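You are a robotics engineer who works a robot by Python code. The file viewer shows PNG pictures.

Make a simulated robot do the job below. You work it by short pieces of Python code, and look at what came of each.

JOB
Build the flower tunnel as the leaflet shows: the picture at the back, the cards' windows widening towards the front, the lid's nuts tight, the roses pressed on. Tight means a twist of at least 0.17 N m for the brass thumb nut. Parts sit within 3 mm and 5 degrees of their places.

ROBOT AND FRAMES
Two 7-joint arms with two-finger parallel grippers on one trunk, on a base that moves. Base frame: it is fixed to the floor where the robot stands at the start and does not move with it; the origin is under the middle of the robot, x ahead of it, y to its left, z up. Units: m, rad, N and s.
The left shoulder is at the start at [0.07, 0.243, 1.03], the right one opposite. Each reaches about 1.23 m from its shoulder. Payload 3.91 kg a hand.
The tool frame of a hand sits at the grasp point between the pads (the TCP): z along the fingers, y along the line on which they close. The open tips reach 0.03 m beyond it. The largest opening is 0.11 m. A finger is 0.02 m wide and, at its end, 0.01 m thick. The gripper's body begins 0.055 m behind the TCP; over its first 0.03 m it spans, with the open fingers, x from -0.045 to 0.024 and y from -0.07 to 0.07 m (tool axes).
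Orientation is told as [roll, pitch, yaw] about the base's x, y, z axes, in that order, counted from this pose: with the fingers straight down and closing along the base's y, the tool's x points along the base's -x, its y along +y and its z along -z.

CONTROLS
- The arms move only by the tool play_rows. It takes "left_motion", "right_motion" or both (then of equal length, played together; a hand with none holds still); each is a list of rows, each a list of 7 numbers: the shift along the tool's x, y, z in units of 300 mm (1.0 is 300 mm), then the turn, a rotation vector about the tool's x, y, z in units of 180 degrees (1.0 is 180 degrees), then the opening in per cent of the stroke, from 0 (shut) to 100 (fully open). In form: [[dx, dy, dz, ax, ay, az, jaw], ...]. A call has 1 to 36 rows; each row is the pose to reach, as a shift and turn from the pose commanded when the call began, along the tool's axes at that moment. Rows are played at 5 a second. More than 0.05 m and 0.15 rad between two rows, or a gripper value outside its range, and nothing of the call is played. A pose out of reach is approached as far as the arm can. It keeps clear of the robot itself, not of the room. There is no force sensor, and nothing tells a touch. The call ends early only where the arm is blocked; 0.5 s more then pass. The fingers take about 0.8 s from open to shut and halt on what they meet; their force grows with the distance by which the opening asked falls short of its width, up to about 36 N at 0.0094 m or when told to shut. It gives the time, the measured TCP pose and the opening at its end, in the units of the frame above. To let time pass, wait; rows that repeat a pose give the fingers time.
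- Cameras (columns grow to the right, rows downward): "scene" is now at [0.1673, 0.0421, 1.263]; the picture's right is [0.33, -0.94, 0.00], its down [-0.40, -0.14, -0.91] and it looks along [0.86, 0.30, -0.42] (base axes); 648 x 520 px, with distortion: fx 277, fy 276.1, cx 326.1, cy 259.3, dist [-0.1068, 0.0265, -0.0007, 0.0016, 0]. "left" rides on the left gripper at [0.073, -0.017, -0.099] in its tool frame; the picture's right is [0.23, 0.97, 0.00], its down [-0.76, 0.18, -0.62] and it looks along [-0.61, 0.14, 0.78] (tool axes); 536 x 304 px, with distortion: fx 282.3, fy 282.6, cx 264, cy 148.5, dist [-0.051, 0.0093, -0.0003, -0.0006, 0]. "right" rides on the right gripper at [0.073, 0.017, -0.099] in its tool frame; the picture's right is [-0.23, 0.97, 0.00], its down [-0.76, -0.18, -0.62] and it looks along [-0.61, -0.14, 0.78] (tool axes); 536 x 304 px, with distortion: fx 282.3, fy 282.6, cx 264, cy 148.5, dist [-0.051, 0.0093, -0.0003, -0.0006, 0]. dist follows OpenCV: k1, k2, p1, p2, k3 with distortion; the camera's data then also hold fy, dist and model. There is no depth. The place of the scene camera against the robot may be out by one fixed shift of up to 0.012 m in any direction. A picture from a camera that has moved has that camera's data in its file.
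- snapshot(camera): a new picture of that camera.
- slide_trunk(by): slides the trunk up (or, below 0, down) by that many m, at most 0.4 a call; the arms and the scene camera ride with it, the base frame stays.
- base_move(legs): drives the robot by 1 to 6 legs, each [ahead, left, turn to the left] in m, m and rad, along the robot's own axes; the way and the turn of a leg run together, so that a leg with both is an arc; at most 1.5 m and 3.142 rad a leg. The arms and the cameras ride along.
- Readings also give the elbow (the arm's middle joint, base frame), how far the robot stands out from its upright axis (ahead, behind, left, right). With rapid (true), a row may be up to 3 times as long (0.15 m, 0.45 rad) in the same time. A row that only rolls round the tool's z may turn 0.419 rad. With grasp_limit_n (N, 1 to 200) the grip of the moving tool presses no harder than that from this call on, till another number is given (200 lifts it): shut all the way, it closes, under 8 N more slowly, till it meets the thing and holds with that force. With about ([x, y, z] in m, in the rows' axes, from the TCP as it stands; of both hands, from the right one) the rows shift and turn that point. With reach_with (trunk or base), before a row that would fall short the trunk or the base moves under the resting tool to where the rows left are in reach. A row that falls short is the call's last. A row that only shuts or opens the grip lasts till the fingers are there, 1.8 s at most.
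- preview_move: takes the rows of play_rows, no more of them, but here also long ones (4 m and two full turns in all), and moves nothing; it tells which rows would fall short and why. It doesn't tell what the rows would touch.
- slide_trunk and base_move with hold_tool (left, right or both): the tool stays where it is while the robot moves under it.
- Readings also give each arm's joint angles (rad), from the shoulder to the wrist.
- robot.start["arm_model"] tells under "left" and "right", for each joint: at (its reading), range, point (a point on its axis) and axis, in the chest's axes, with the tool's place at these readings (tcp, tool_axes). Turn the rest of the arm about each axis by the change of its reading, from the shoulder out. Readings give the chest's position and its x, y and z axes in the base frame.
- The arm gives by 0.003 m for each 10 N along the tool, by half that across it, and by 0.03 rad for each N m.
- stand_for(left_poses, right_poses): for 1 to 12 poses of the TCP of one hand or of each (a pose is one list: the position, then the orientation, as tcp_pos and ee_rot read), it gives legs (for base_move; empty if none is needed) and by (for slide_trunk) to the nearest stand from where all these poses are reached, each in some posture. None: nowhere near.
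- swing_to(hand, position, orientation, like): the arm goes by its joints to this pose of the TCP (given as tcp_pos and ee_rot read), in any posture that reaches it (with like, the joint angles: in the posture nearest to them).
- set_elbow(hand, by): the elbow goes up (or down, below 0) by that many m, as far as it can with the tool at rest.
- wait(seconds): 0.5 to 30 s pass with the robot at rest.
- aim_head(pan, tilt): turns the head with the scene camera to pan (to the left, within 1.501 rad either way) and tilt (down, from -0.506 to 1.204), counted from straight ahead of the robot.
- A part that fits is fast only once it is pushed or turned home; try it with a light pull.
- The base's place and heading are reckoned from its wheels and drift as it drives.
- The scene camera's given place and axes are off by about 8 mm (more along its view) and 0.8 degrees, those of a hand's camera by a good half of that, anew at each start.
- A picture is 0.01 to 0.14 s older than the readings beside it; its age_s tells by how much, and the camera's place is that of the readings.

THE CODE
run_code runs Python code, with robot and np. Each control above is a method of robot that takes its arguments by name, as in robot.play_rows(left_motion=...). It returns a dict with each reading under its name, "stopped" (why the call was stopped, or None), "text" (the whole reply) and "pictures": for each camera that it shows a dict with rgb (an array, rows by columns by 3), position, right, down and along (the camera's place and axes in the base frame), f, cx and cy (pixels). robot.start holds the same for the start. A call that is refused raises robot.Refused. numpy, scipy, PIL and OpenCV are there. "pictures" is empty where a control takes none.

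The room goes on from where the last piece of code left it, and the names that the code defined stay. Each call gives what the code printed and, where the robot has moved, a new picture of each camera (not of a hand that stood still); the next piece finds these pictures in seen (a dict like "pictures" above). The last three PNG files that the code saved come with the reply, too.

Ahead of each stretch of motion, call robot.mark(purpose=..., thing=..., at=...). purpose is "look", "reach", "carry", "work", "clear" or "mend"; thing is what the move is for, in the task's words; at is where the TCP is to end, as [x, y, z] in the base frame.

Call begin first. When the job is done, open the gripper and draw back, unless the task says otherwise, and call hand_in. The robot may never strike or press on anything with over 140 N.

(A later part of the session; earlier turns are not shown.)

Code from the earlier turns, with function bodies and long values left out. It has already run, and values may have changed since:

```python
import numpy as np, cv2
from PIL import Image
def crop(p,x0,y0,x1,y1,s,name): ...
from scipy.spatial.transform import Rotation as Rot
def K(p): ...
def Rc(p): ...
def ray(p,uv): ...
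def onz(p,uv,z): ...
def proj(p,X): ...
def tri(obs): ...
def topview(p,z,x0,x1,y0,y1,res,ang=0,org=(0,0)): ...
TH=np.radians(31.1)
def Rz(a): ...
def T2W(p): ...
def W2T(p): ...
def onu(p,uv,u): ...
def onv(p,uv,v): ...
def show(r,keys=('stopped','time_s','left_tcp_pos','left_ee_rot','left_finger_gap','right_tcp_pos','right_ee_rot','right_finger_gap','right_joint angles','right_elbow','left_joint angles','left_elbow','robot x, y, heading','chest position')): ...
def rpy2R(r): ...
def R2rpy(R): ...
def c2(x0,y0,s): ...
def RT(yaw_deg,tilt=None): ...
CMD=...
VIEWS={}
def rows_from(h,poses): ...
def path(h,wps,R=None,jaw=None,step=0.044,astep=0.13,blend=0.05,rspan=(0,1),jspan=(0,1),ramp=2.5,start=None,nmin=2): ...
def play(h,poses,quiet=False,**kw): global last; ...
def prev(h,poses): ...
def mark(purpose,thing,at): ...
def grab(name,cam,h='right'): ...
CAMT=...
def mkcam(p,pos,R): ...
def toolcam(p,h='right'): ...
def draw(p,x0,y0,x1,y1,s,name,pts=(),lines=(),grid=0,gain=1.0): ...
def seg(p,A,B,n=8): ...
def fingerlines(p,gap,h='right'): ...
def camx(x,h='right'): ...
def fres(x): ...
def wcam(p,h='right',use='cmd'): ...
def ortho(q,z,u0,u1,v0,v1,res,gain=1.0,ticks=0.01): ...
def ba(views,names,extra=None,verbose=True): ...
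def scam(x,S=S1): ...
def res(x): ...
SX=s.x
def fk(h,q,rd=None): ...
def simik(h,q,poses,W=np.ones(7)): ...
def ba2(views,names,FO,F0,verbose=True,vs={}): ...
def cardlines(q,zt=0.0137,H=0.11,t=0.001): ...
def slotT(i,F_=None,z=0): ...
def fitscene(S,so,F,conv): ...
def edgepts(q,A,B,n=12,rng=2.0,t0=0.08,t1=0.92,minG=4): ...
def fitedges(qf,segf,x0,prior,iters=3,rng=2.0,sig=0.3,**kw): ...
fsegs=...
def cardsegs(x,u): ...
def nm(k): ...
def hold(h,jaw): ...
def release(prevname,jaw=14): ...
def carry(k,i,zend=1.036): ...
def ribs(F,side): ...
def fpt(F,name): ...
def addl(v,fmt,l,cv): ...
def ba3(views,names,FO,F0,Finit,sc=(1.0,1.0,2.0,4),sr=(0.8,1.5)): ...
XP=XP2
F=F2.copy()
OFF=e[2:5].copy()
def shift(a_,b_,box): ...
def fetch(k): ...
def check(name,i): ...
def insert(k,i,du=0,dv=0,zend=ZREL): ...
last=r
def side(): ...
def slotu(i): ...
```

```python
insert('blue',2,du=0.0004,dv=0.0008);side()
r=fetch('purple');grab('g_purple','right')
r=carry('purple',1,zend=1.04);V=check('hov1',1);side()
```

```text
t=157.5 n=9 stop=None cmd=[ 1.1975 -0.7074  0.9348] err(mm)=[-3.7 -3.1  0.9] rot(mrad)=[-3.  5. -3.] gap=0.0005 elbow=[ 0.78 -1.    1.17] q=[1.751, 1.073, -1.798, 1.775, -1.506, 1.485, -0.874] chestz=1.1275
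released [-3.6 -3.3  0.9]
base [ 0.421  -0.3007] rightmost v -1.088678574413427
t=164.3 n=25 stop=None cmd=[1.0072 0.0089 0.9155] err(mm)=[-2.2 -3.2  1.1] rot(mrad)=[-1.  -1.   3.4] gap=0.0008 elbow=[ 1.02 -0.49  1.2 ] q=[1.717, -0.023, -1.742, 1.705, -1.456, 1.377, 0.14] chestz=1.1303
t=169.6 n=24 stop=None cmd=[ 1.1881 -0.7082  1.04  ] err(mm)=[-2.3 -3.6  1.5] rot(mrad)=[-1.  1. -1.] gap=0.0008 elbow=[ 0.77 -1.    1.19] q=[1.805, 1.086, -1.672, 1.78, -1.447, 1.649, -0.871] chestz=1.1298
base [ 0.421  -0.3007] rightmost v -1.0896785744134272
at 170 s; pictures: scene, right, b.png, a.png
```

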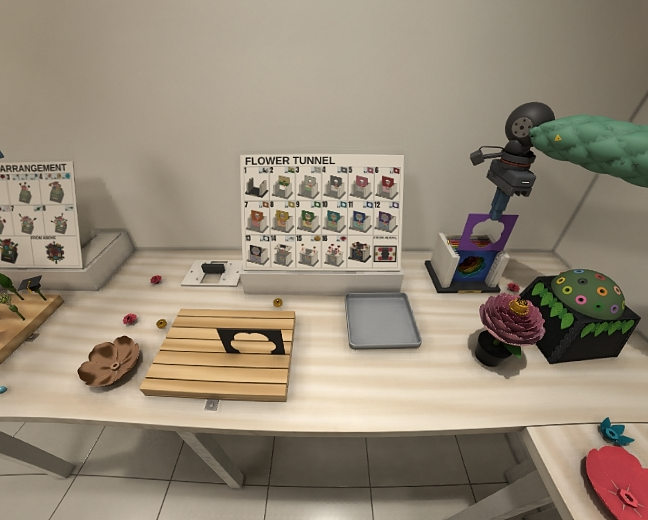

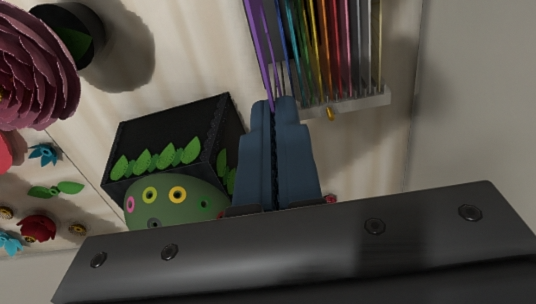

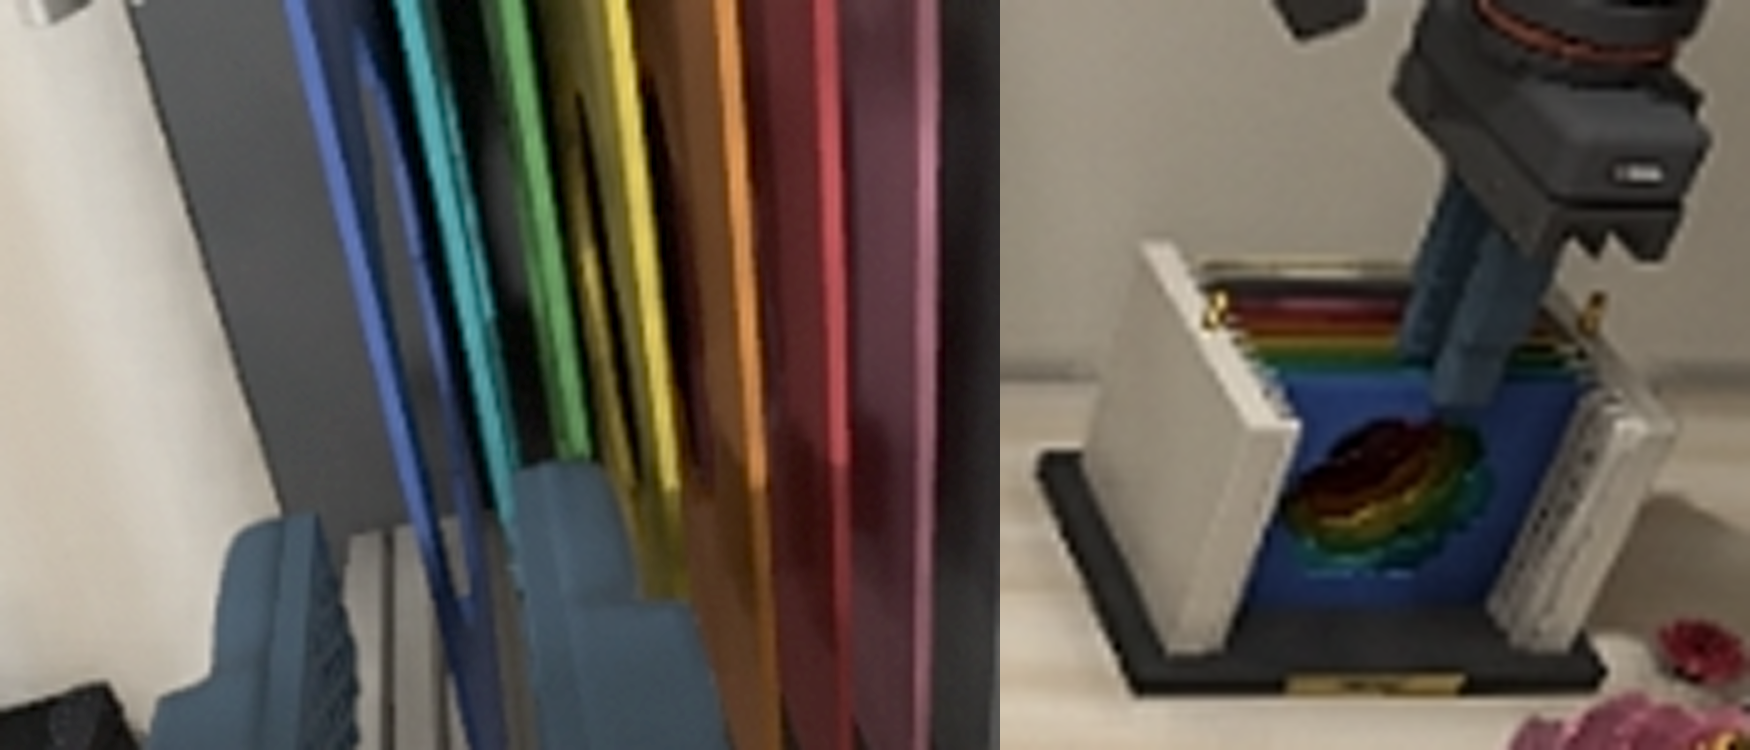

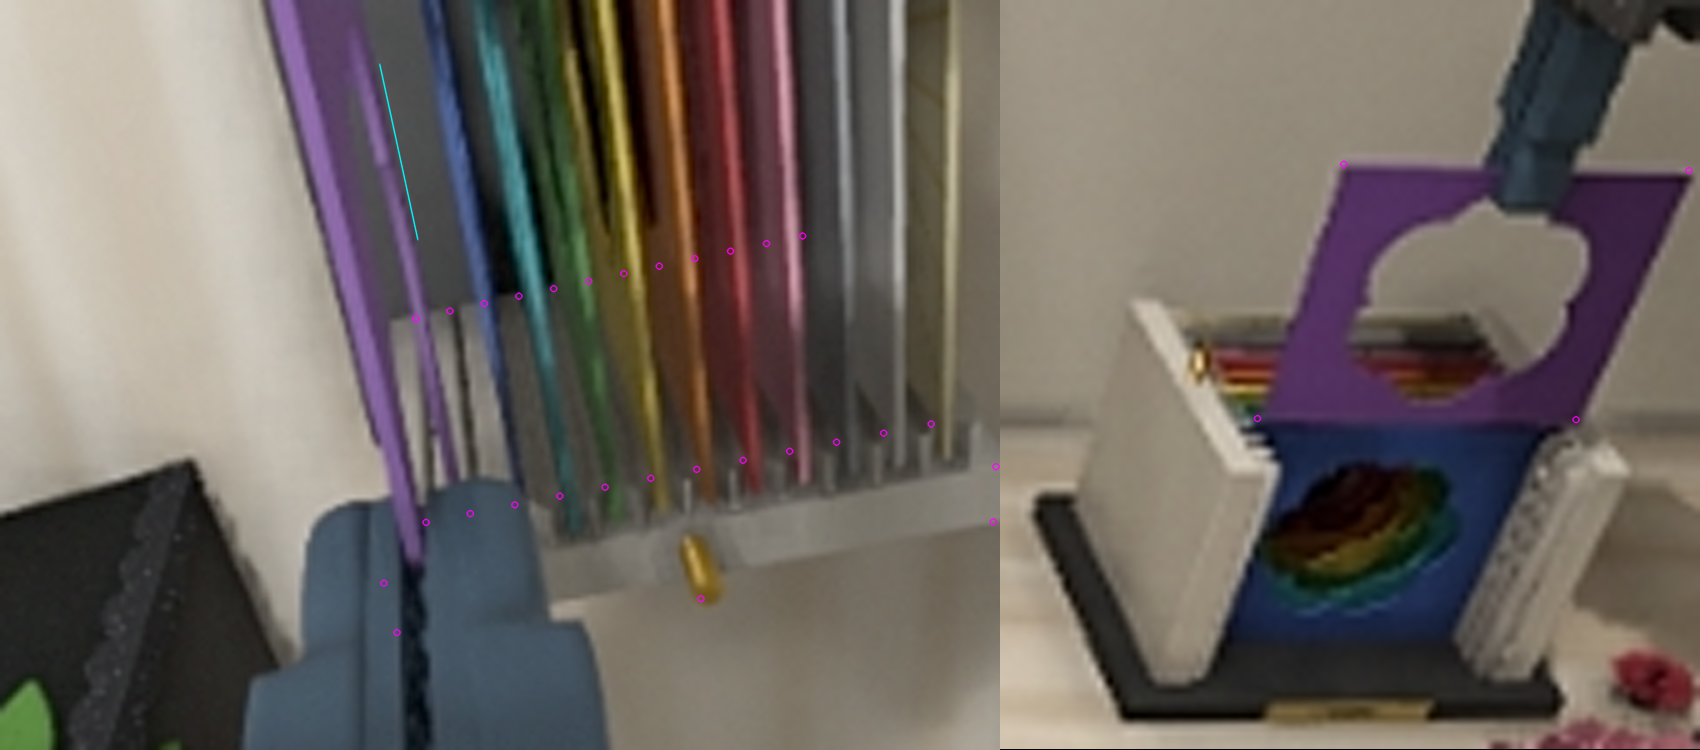

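```python
insert('purple',1,du=0.0003,dv=0.0006);side()
r=fetch('black');grab('g_black','right')
r=carry('black',0,zend=1.04);V=check('hov0',0);side()
```

```text
t=171.7 n=9 stop=None cmd=[ 1.1884 -0.7076  0.9348] err(mm)=[-2.  -2.6  0.8] rot(mrad)=[-1.  1. -1.] gap=0.0008 elbow=[ 0.77 -1.    1.16] q=[1.719, 1.091, -1.752, 1.798, -1.52, 1.503, -0.866] chestz=1.1271
released [-2.1 -2.4  0.8]
base [ 0.421  -0.3007] rightmost v -1.092678574413427
t=178.4 n=22 stop=None cmd=[ 0.939  -0.1415  0.9155] err(mm)=[-2.  -3.3  0.8] rot(mrad)=[-6.   6.   4.3] gap=0.001 elbow=[ 1.02 -0.64  1.19] q=[1.698, 0.237, -1.726, 2.084, -1.527, 1.403, 0.267] chestz=1.1309
t=183.0 n=21 stop=None cmd=[ 1.1791 -0.7082  1.04  ] err(mm)=[-3.1 -1.2  0.8] rot(mrad)=[-4.  0. -1.] gap=0.001 elbow=[ 0.77 -1.01  1.19] q=[1.766, 1.1, -1.627, 1.805, -1.463, 1.662, -0.859] chestz=1.1318
base [ 0.421  -0.3007] rightmost v -1.091678574413427
at 183 s; pictures: scene, right, b.png, a.png
```

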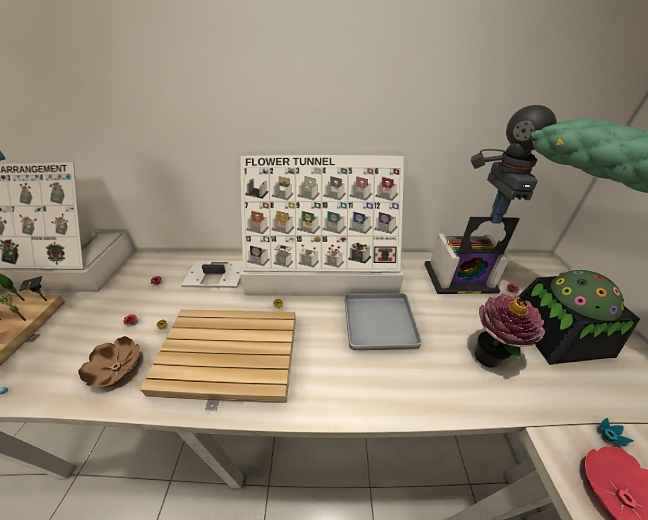

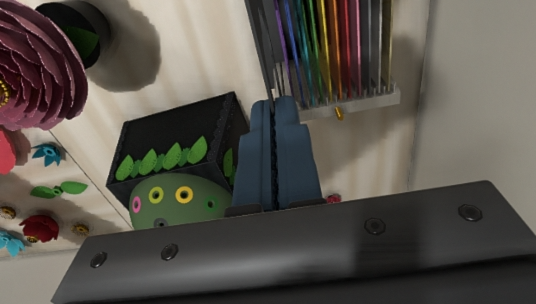

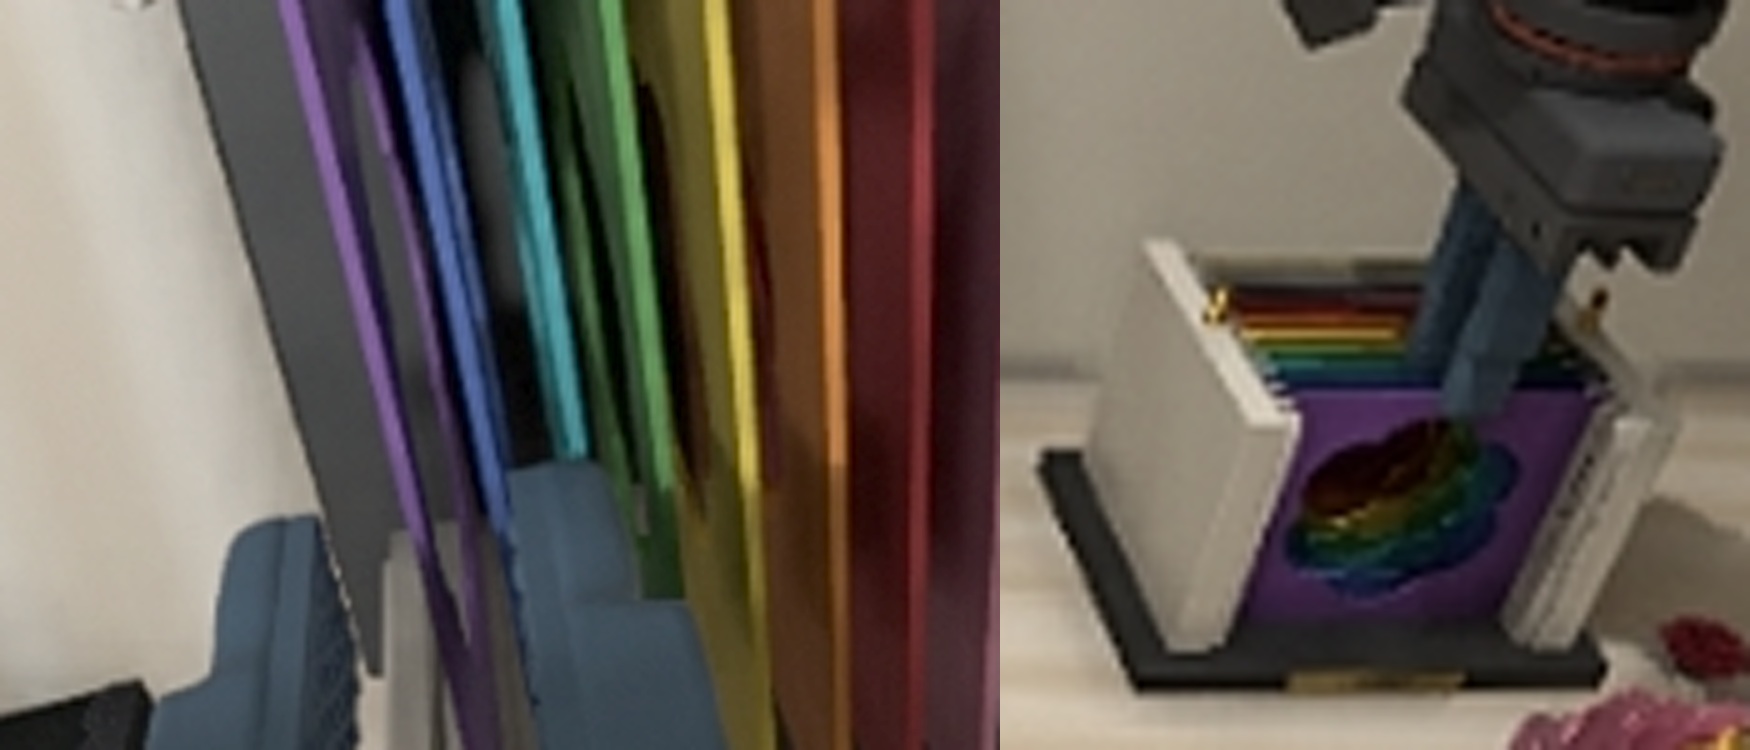

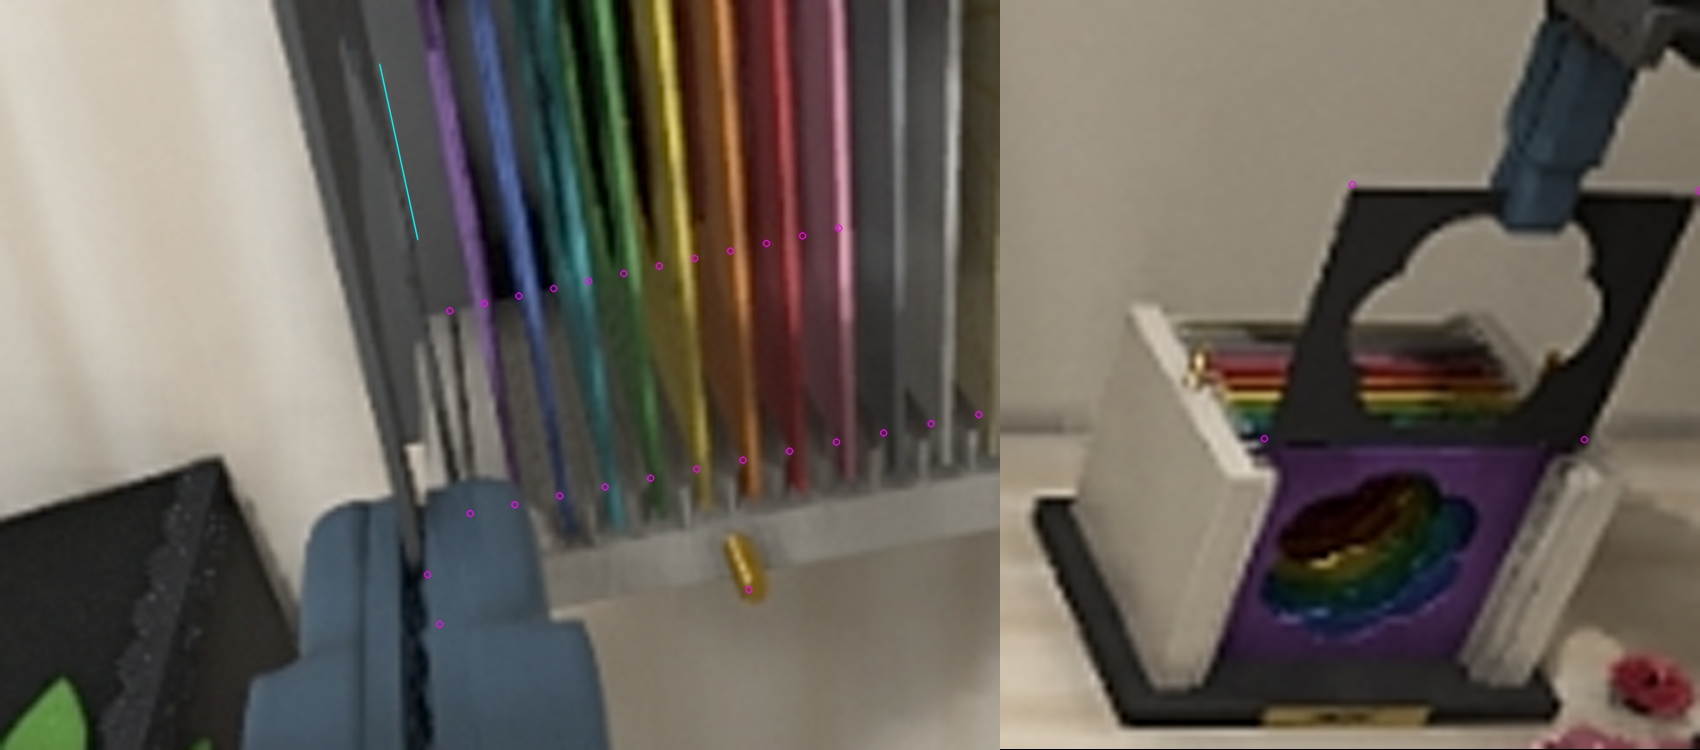

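```python
insert('black',0,du=0.0002,dv=0.0);side()
Sx=robot.snapshot(camera='scene')['pictures']['scene'];S_end=Sx
draw(Sx,140,245,300,335,10,'a.png')
```

```text
t=185.1 n=9 stop=None cmd=[ 1.1793 -0.7082  0.9348] err(mm)=[-2.7 -3.8  1. ] rot(mrad)=[-4.  0. -1.] gap=0.001 elbow=[ 0.77 -1.01  1.15] q=[1.67, 1.108, -1.691, 1.82, -1.543, 1.525, -0.857] chestz=1.1265
released [-2.5 -3.6  1. ]
base [ 0.421  -0.3007] rightmost v -1.095678574413427
at 186 s; pictures: scene, right, b.png, a.png
```

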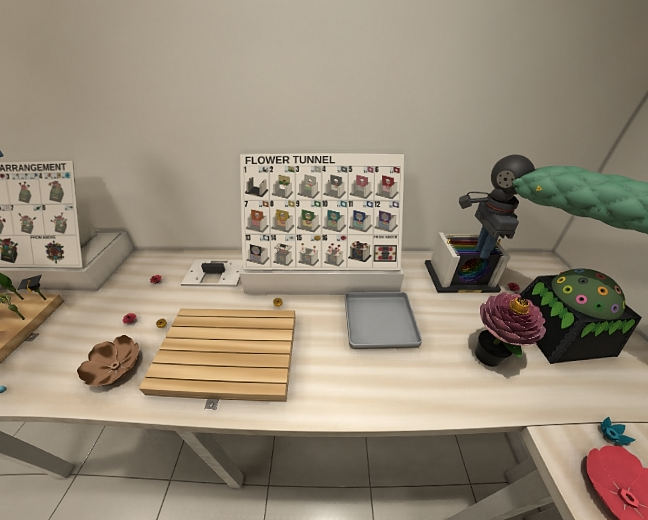

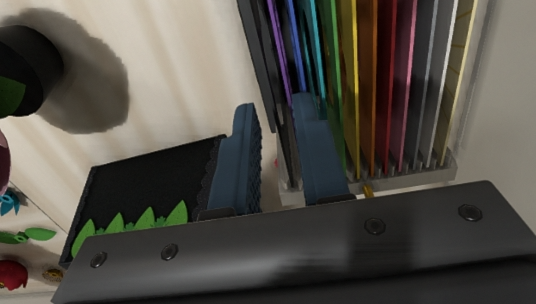

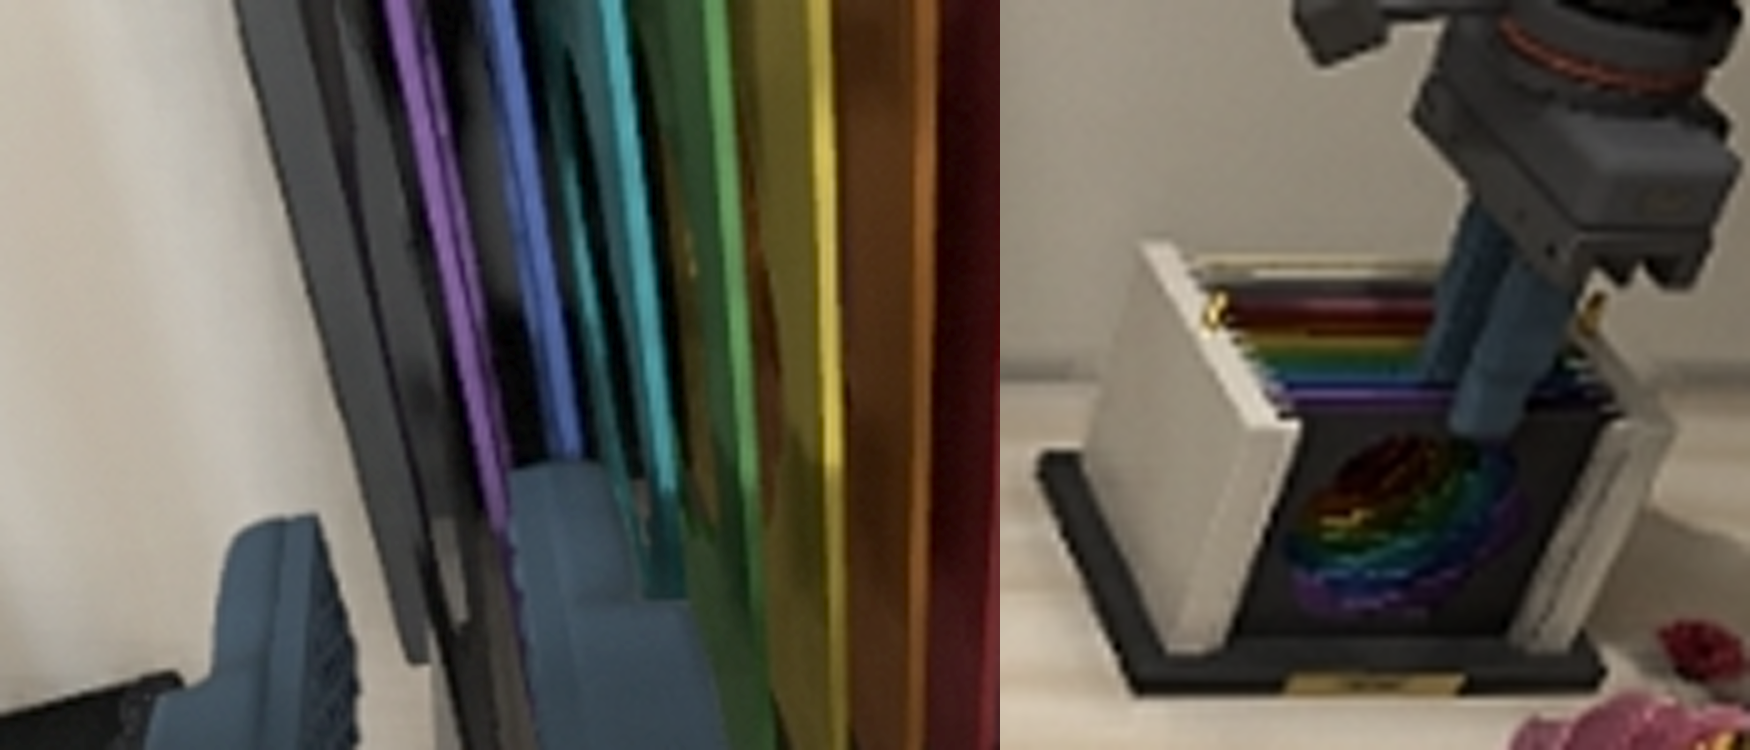

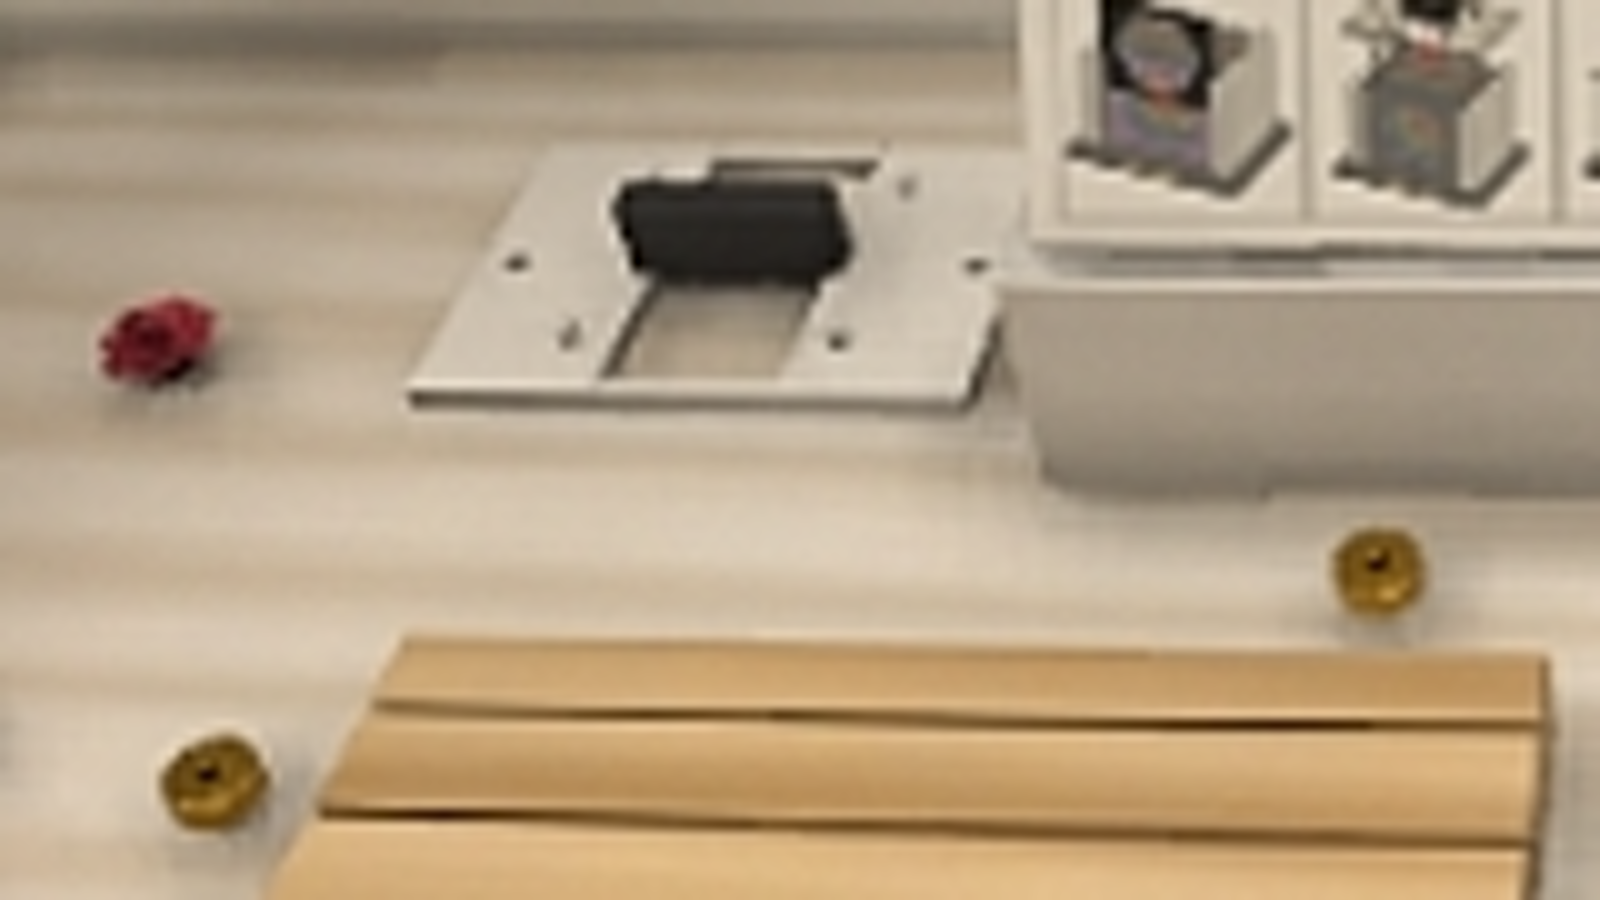

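```python
def wcam(p,h='right',use='mix'):
    t,Rt=p['cmd']
    if use=='mix' and 'tcp' in p:
        t=t+0.5*(p['tcp']-T2W(OFF*1e-3)-t);Rt=Rot.from_rotvec(0.8*Rot.from_matrix(p['Rt']@Rt.T).as_rotvec()).as_matrix()@Rt
    return mkcam(p,t+Rt@CAMT[h][0],Rt@CAMT[h][1])
Image.fromarray(ortho(wcam(VIEWS['rel0']),0.897,1.16,1.30,-0.80,-0.65,0.00015,1.3)).save('a.png')
draw(VIEWS['g_purple'],0,0,536,304,3,'b.png')
def scene_on(Sx):
    xs,s,E=fitedges(lambda x:scam(x,Sx),lambda x:[(fpt(F,a_),fpt(F,b_)) for a_,b_ in fsegs],SX,np.array([1,1,1,2,2,2.]));return scam(xs,Sx)
qe=scam(SX,S_end);il=c2(140,245,10)
for n,uv,z in (('holeL',(516,262),0.779),('holeR',(975,265),0.779),('FL',(405,388),0.779),('FR',(965,397),0.779),('BL',(550,148),0.779),('pegFL',(570,335),0.783),('pegFR',(838,338),0.783),('pegBR',(906,186),0.783),('hTopFL',(615,205),0.805),('hTopFR',(845,208),0.805),('nut2',(1378,562),0.788),('nut1',(208,774),0.788),('rose',(155,335),0.788)):
    print(n,W2T(onz(qe,il(*uv),z)))
print(W2T(XP['lidhole']),W2T(XP['lidc']),W2T(XP['nut2']))
```

```text
holeL [1.2467 0.1308 0.779 ]
holeR [ 1.2463 -0.0188  0.779 ]
FL [1.1876 0.1429 0.779 ]
FR [ 1.186 -0.031  0.779]
BL [1.3057 0.1421 0.779 ]
pegFL [1.2077 0.0971 0.783 ]
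pegFR [1.2073 0.0127 0.783 ]
pegBR [1.2808 0.0119 0.783 ]
hTopFL [1.2435 0.0894 0.805 ]
hTopFR [1.2424 0.0158 0.805 ]
nut2 [ 1.1121 -0.1649  0.788 ]
nut1 [1.0317 0.1285 0.788 ]
rose [1.2003 0.2267 0.788 ]
[ 1.2423 -0.0218  0.7817] [ 1.1818 -0.0329  0.7831] [ 1.1124 -0.1658  0.7872]
at 186 s; pictures: a.png, b.png
```

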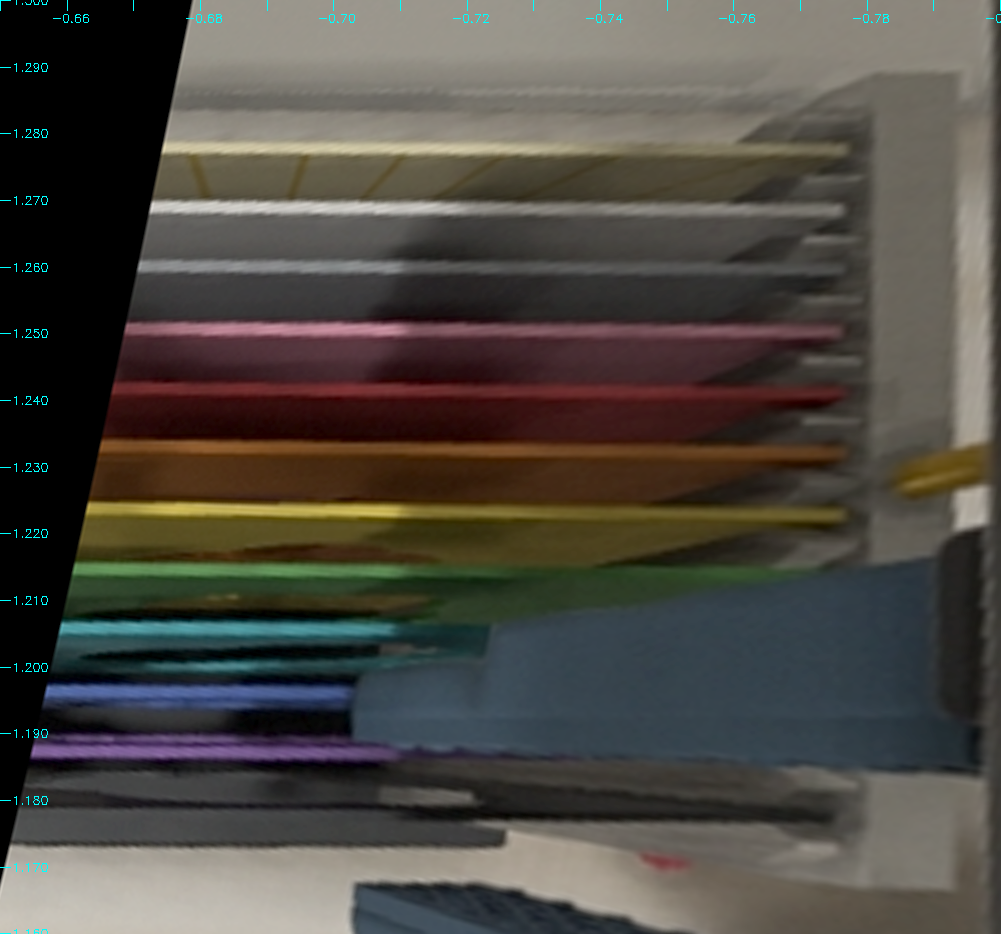

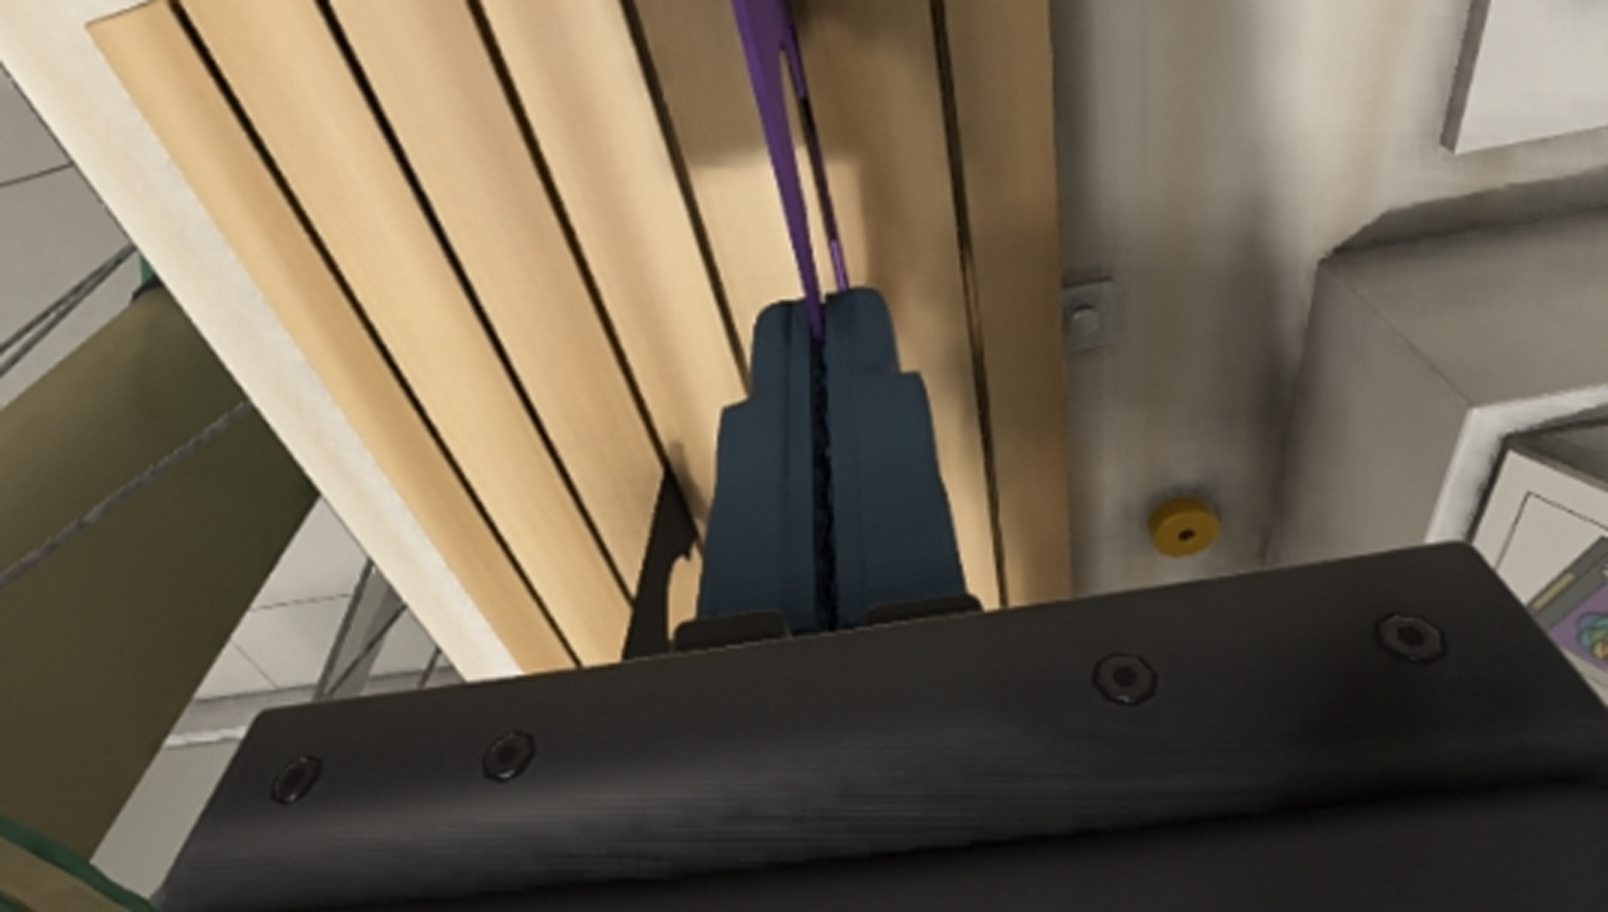

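```python
LB=np.array([1.160,0.853]);LT=np.array([1.335,1.115])
def leafdist(P):
    P=np.atleast_2d(P);d=(LT-LB);L_=np.linalg.norm(d);d=d/L_
    s=np.clip((P[:,[0,2]]-LB)@d,0,L_);Q=np.c_[LB[0]+s*d[0],np.clip(P[:,1],-0.52,-0.07),LB[1]+s*d[1]]
    return np.linalg.norm(P-Q,axis=1)
def clearance(h,ps,verbose=True):
    sim=simik(h,last[h+'_joint angles'],ps);m=[]
    for (q_,e_),(p,Rr,_) in zip(sim,ps):
        t,R,P,A=fk(h,q_);P=P@Rz(TH)
        fa=np.linspace(P[3],P[5],15);rad=np.linspace(0.09,0.06,15)
        body=np.array([W2T(p+Rr@np.array([x,y,z])) for x,y,z in [(-.045,-.075,-.055),(-.045,.075,-.055),(.024,-.075,-.055),(.024,.075,-.055),(0.1,0.04,-0.085),(0.1,-0.02,-0.085),(0,0,0.033),(-.045,-.075,-.12),(-.045,.075,-.12)]])
        m.append(((leafdist(fa)-rad).min(),leafdist(body).min(),P[3][1]-0.09+1.115,1.368-max(body[:,0].max(),P[5][0]+0.062),(fa[:,2]-rad).min()))
    m=np.array(m);qs=np.array([s[0] for s in sim])
    if verbose: print('min clear: forearm-leaflet, hand-leaflet, elbow-wall, hand-backwall, lowest forearm',np.round(m.min(0),3),'q end',np.round(qs[-1],2),'q2min',qs[:,1].min().round(2),'q7',qs[:,6].min().round(2),qs[:,6].max().round(2))
    return m
p=W2T(CMD['right'][0])
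ps=path('right',[[p[0],p[1],1.0],[1.11,-0.54,1.01],[1.11,0.0,1.0],[1.2425,0.056,0.96],[1.2425,0.056,0.905]],R=RT(-90),jaw=36,blend=[0.035,0.1,0.09,0.03],ramp=3,jspan=(0.1,0.3))
print(len(ps));clearance('right',ps)
clearance('right',ps+path('right',[[1.2425,0.056,0.815]],start=ps[-1]))
print(robot.preview_move(right_motion=rows_from('right',ps))['text'])
print(W2T(CMD['left'][0]))
```

```text
25
min clear: forearm-leaflet, hand-leaflet, elbow-wall, hand-backwall, lowest forearm [0.05  0.06  0.019 0.05  1.035] q end [ 1.59 -0.23 -1.69  0.93 -1.48  1.49 -0.41] q2min -0.23 q7 -0.86 -0.1
min clear: forearm-leaflet, hand-leaflet, elbow-wall, hand-backwall, lowest forearm [0.009 0.06  0.019 0.05  0.945] q end [ 1.5  -0.25 -1.74  0.89 -1.53  1.41 -0.43] q2min -0.25 q7 -0.86 -0.1
every row is in reach
[1.0139 0.309  1.2467]
at 186 s; pictures: scene
```

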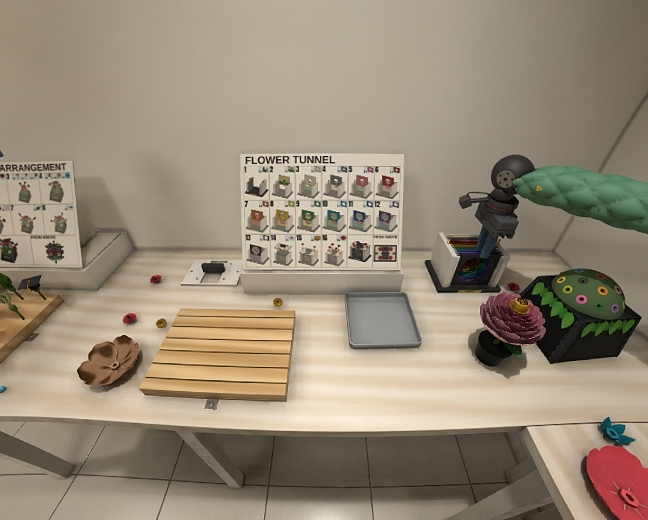

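```python
mark('reach','lid',[1.2425,0.054,0.82])
r=play('right',ps)
VL=grab('lid1','right');draw(VL,0,0,536,304,3,'a.png',gain=1.1)
Image.fromarray(ortho(wcam(VL),0.780,1.16,1.32,-0.06,0.12,0.00015,1.0)).save('b.png')
```

```text
t=192.1 n=25 stop=None cmd=[1.2425 0.056  0.905 ] err(mm)=[-3.5 -3.4  1.1] rot(mrad)=[-4.  1. -1.] gap=0.0391 elbow=[ 1.01 -0.4   1.14] q=[1.6, -0.188, -1.672, 1.011, -1.492, 1.491, -0.37] chestz=1.1282
at 192 s; pictures: scene, right, a.png, b.png
```

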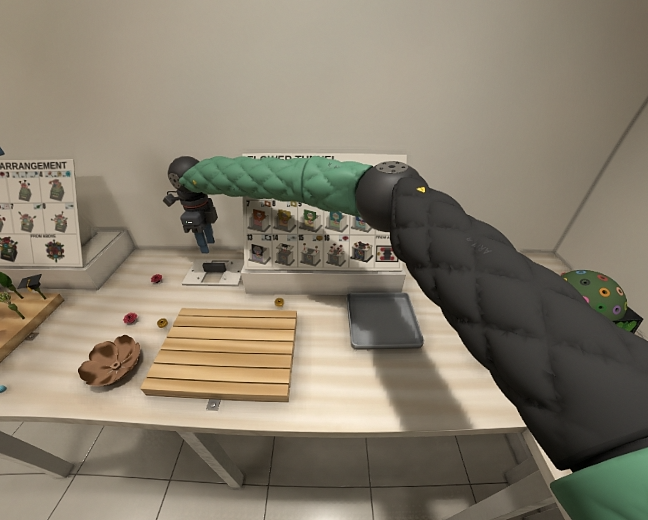

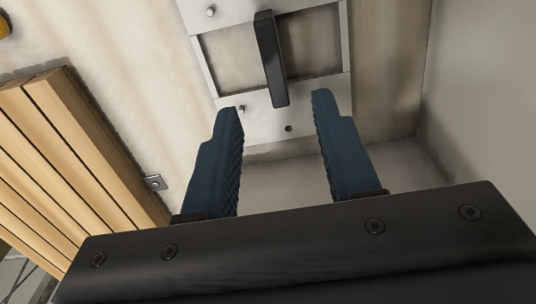

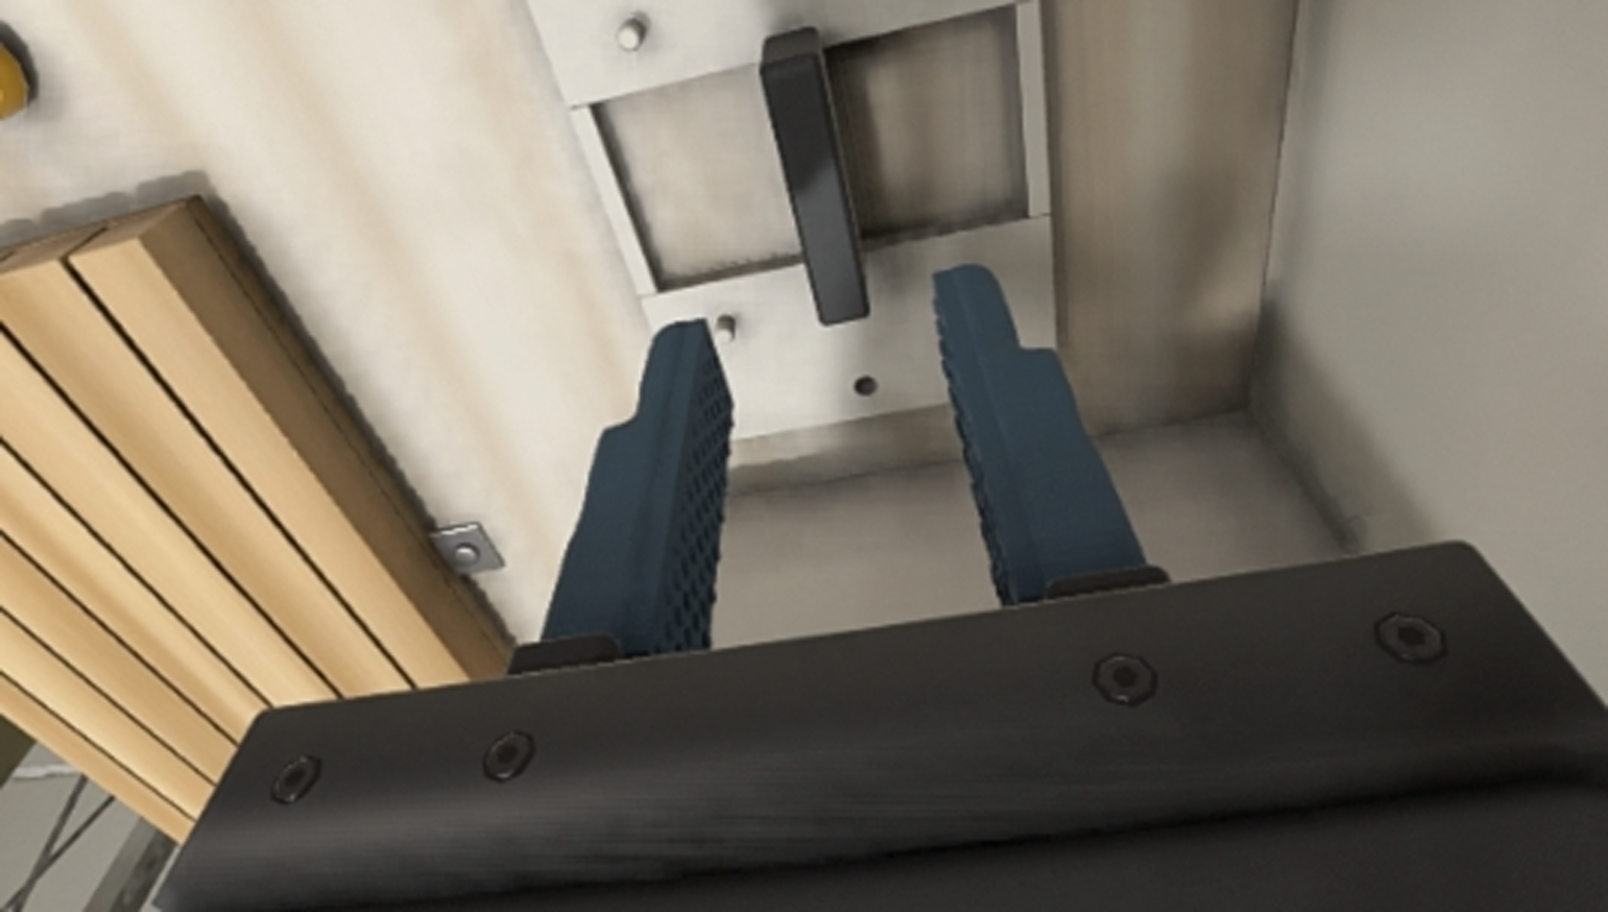

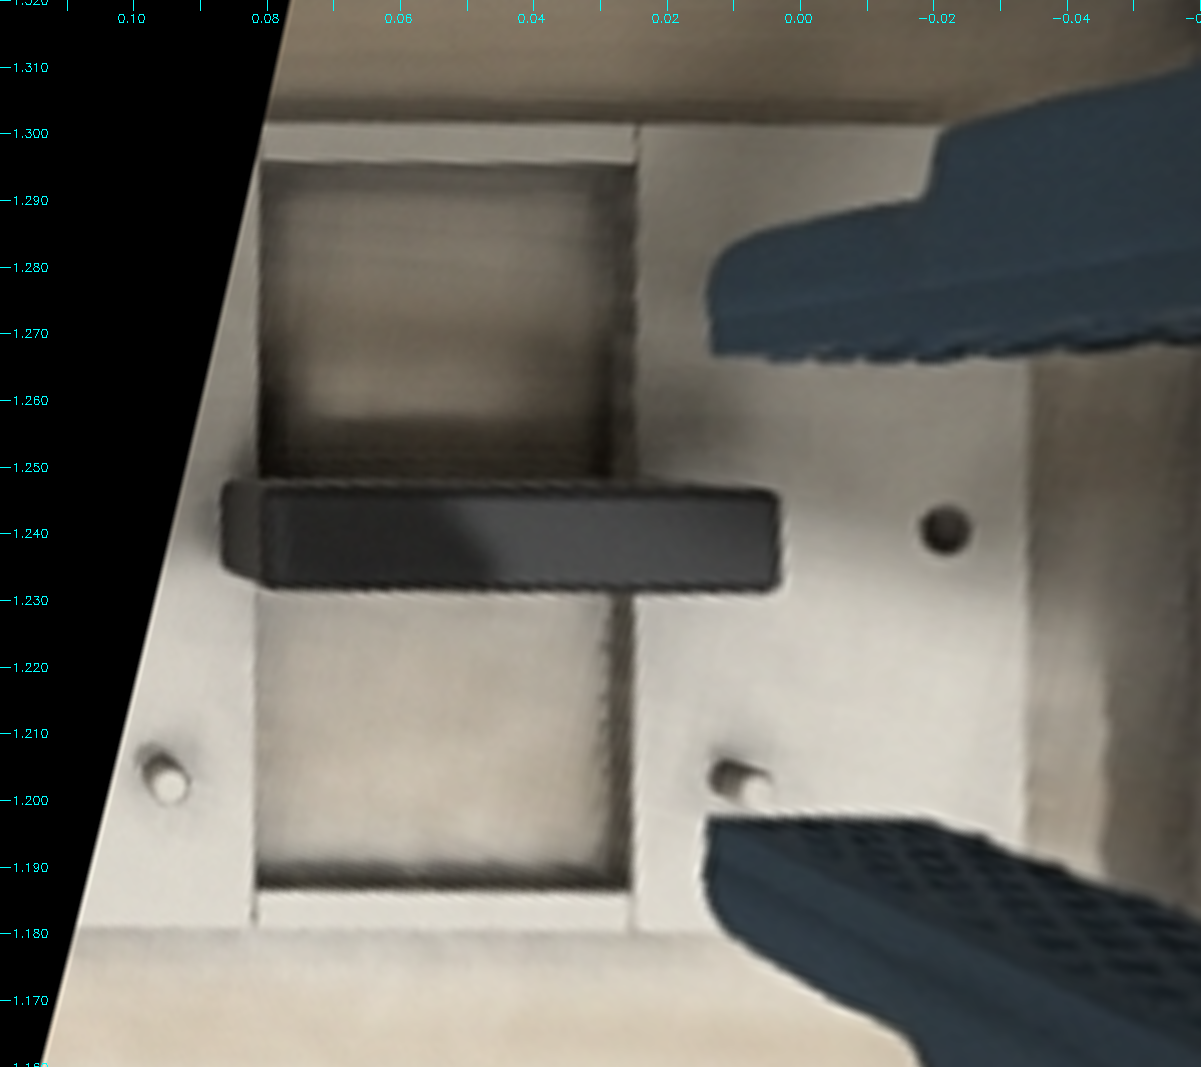

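```python
mark('reach','lid',[1.2412,0.0538,0.82])
ps=path('right',[[1.2412,0.0538,0.875],[1.2412,0.0538,0.820]],R=RT(-90.35),step=0.03,blend=0.02,ramp=2)
ps+=[(ps[-1][0],ps[-1][1],0.)]
r=play('right',ps,grasp_limit_n=25)
VL2=grab('lid2','right');draw(VL2,0,0,536,304,3,'a.png',gain=1.1)
Image.fromarray(ortho(wcam(VL2),0.782,1.16,1.32,-0.06,0.12,0.00015,1.0)).save('b.png')
```

```text
t=195.0 n=6 stop=None cmd=[1.2412 0.0538 0.82  ] err(mm)=[-2.1 -4.2  1.1] rot(mrad)=[ 1.   6.  -2.9] gap=0.0135 elbow=[ 1.01 -0.4   1.09] q=[1.515, -0.194, -1.724, 0.991, -1.539, 1.414, -0.37] chestz=1.1282
at 195 s; pictures: scene, right, a.png, b.png
```

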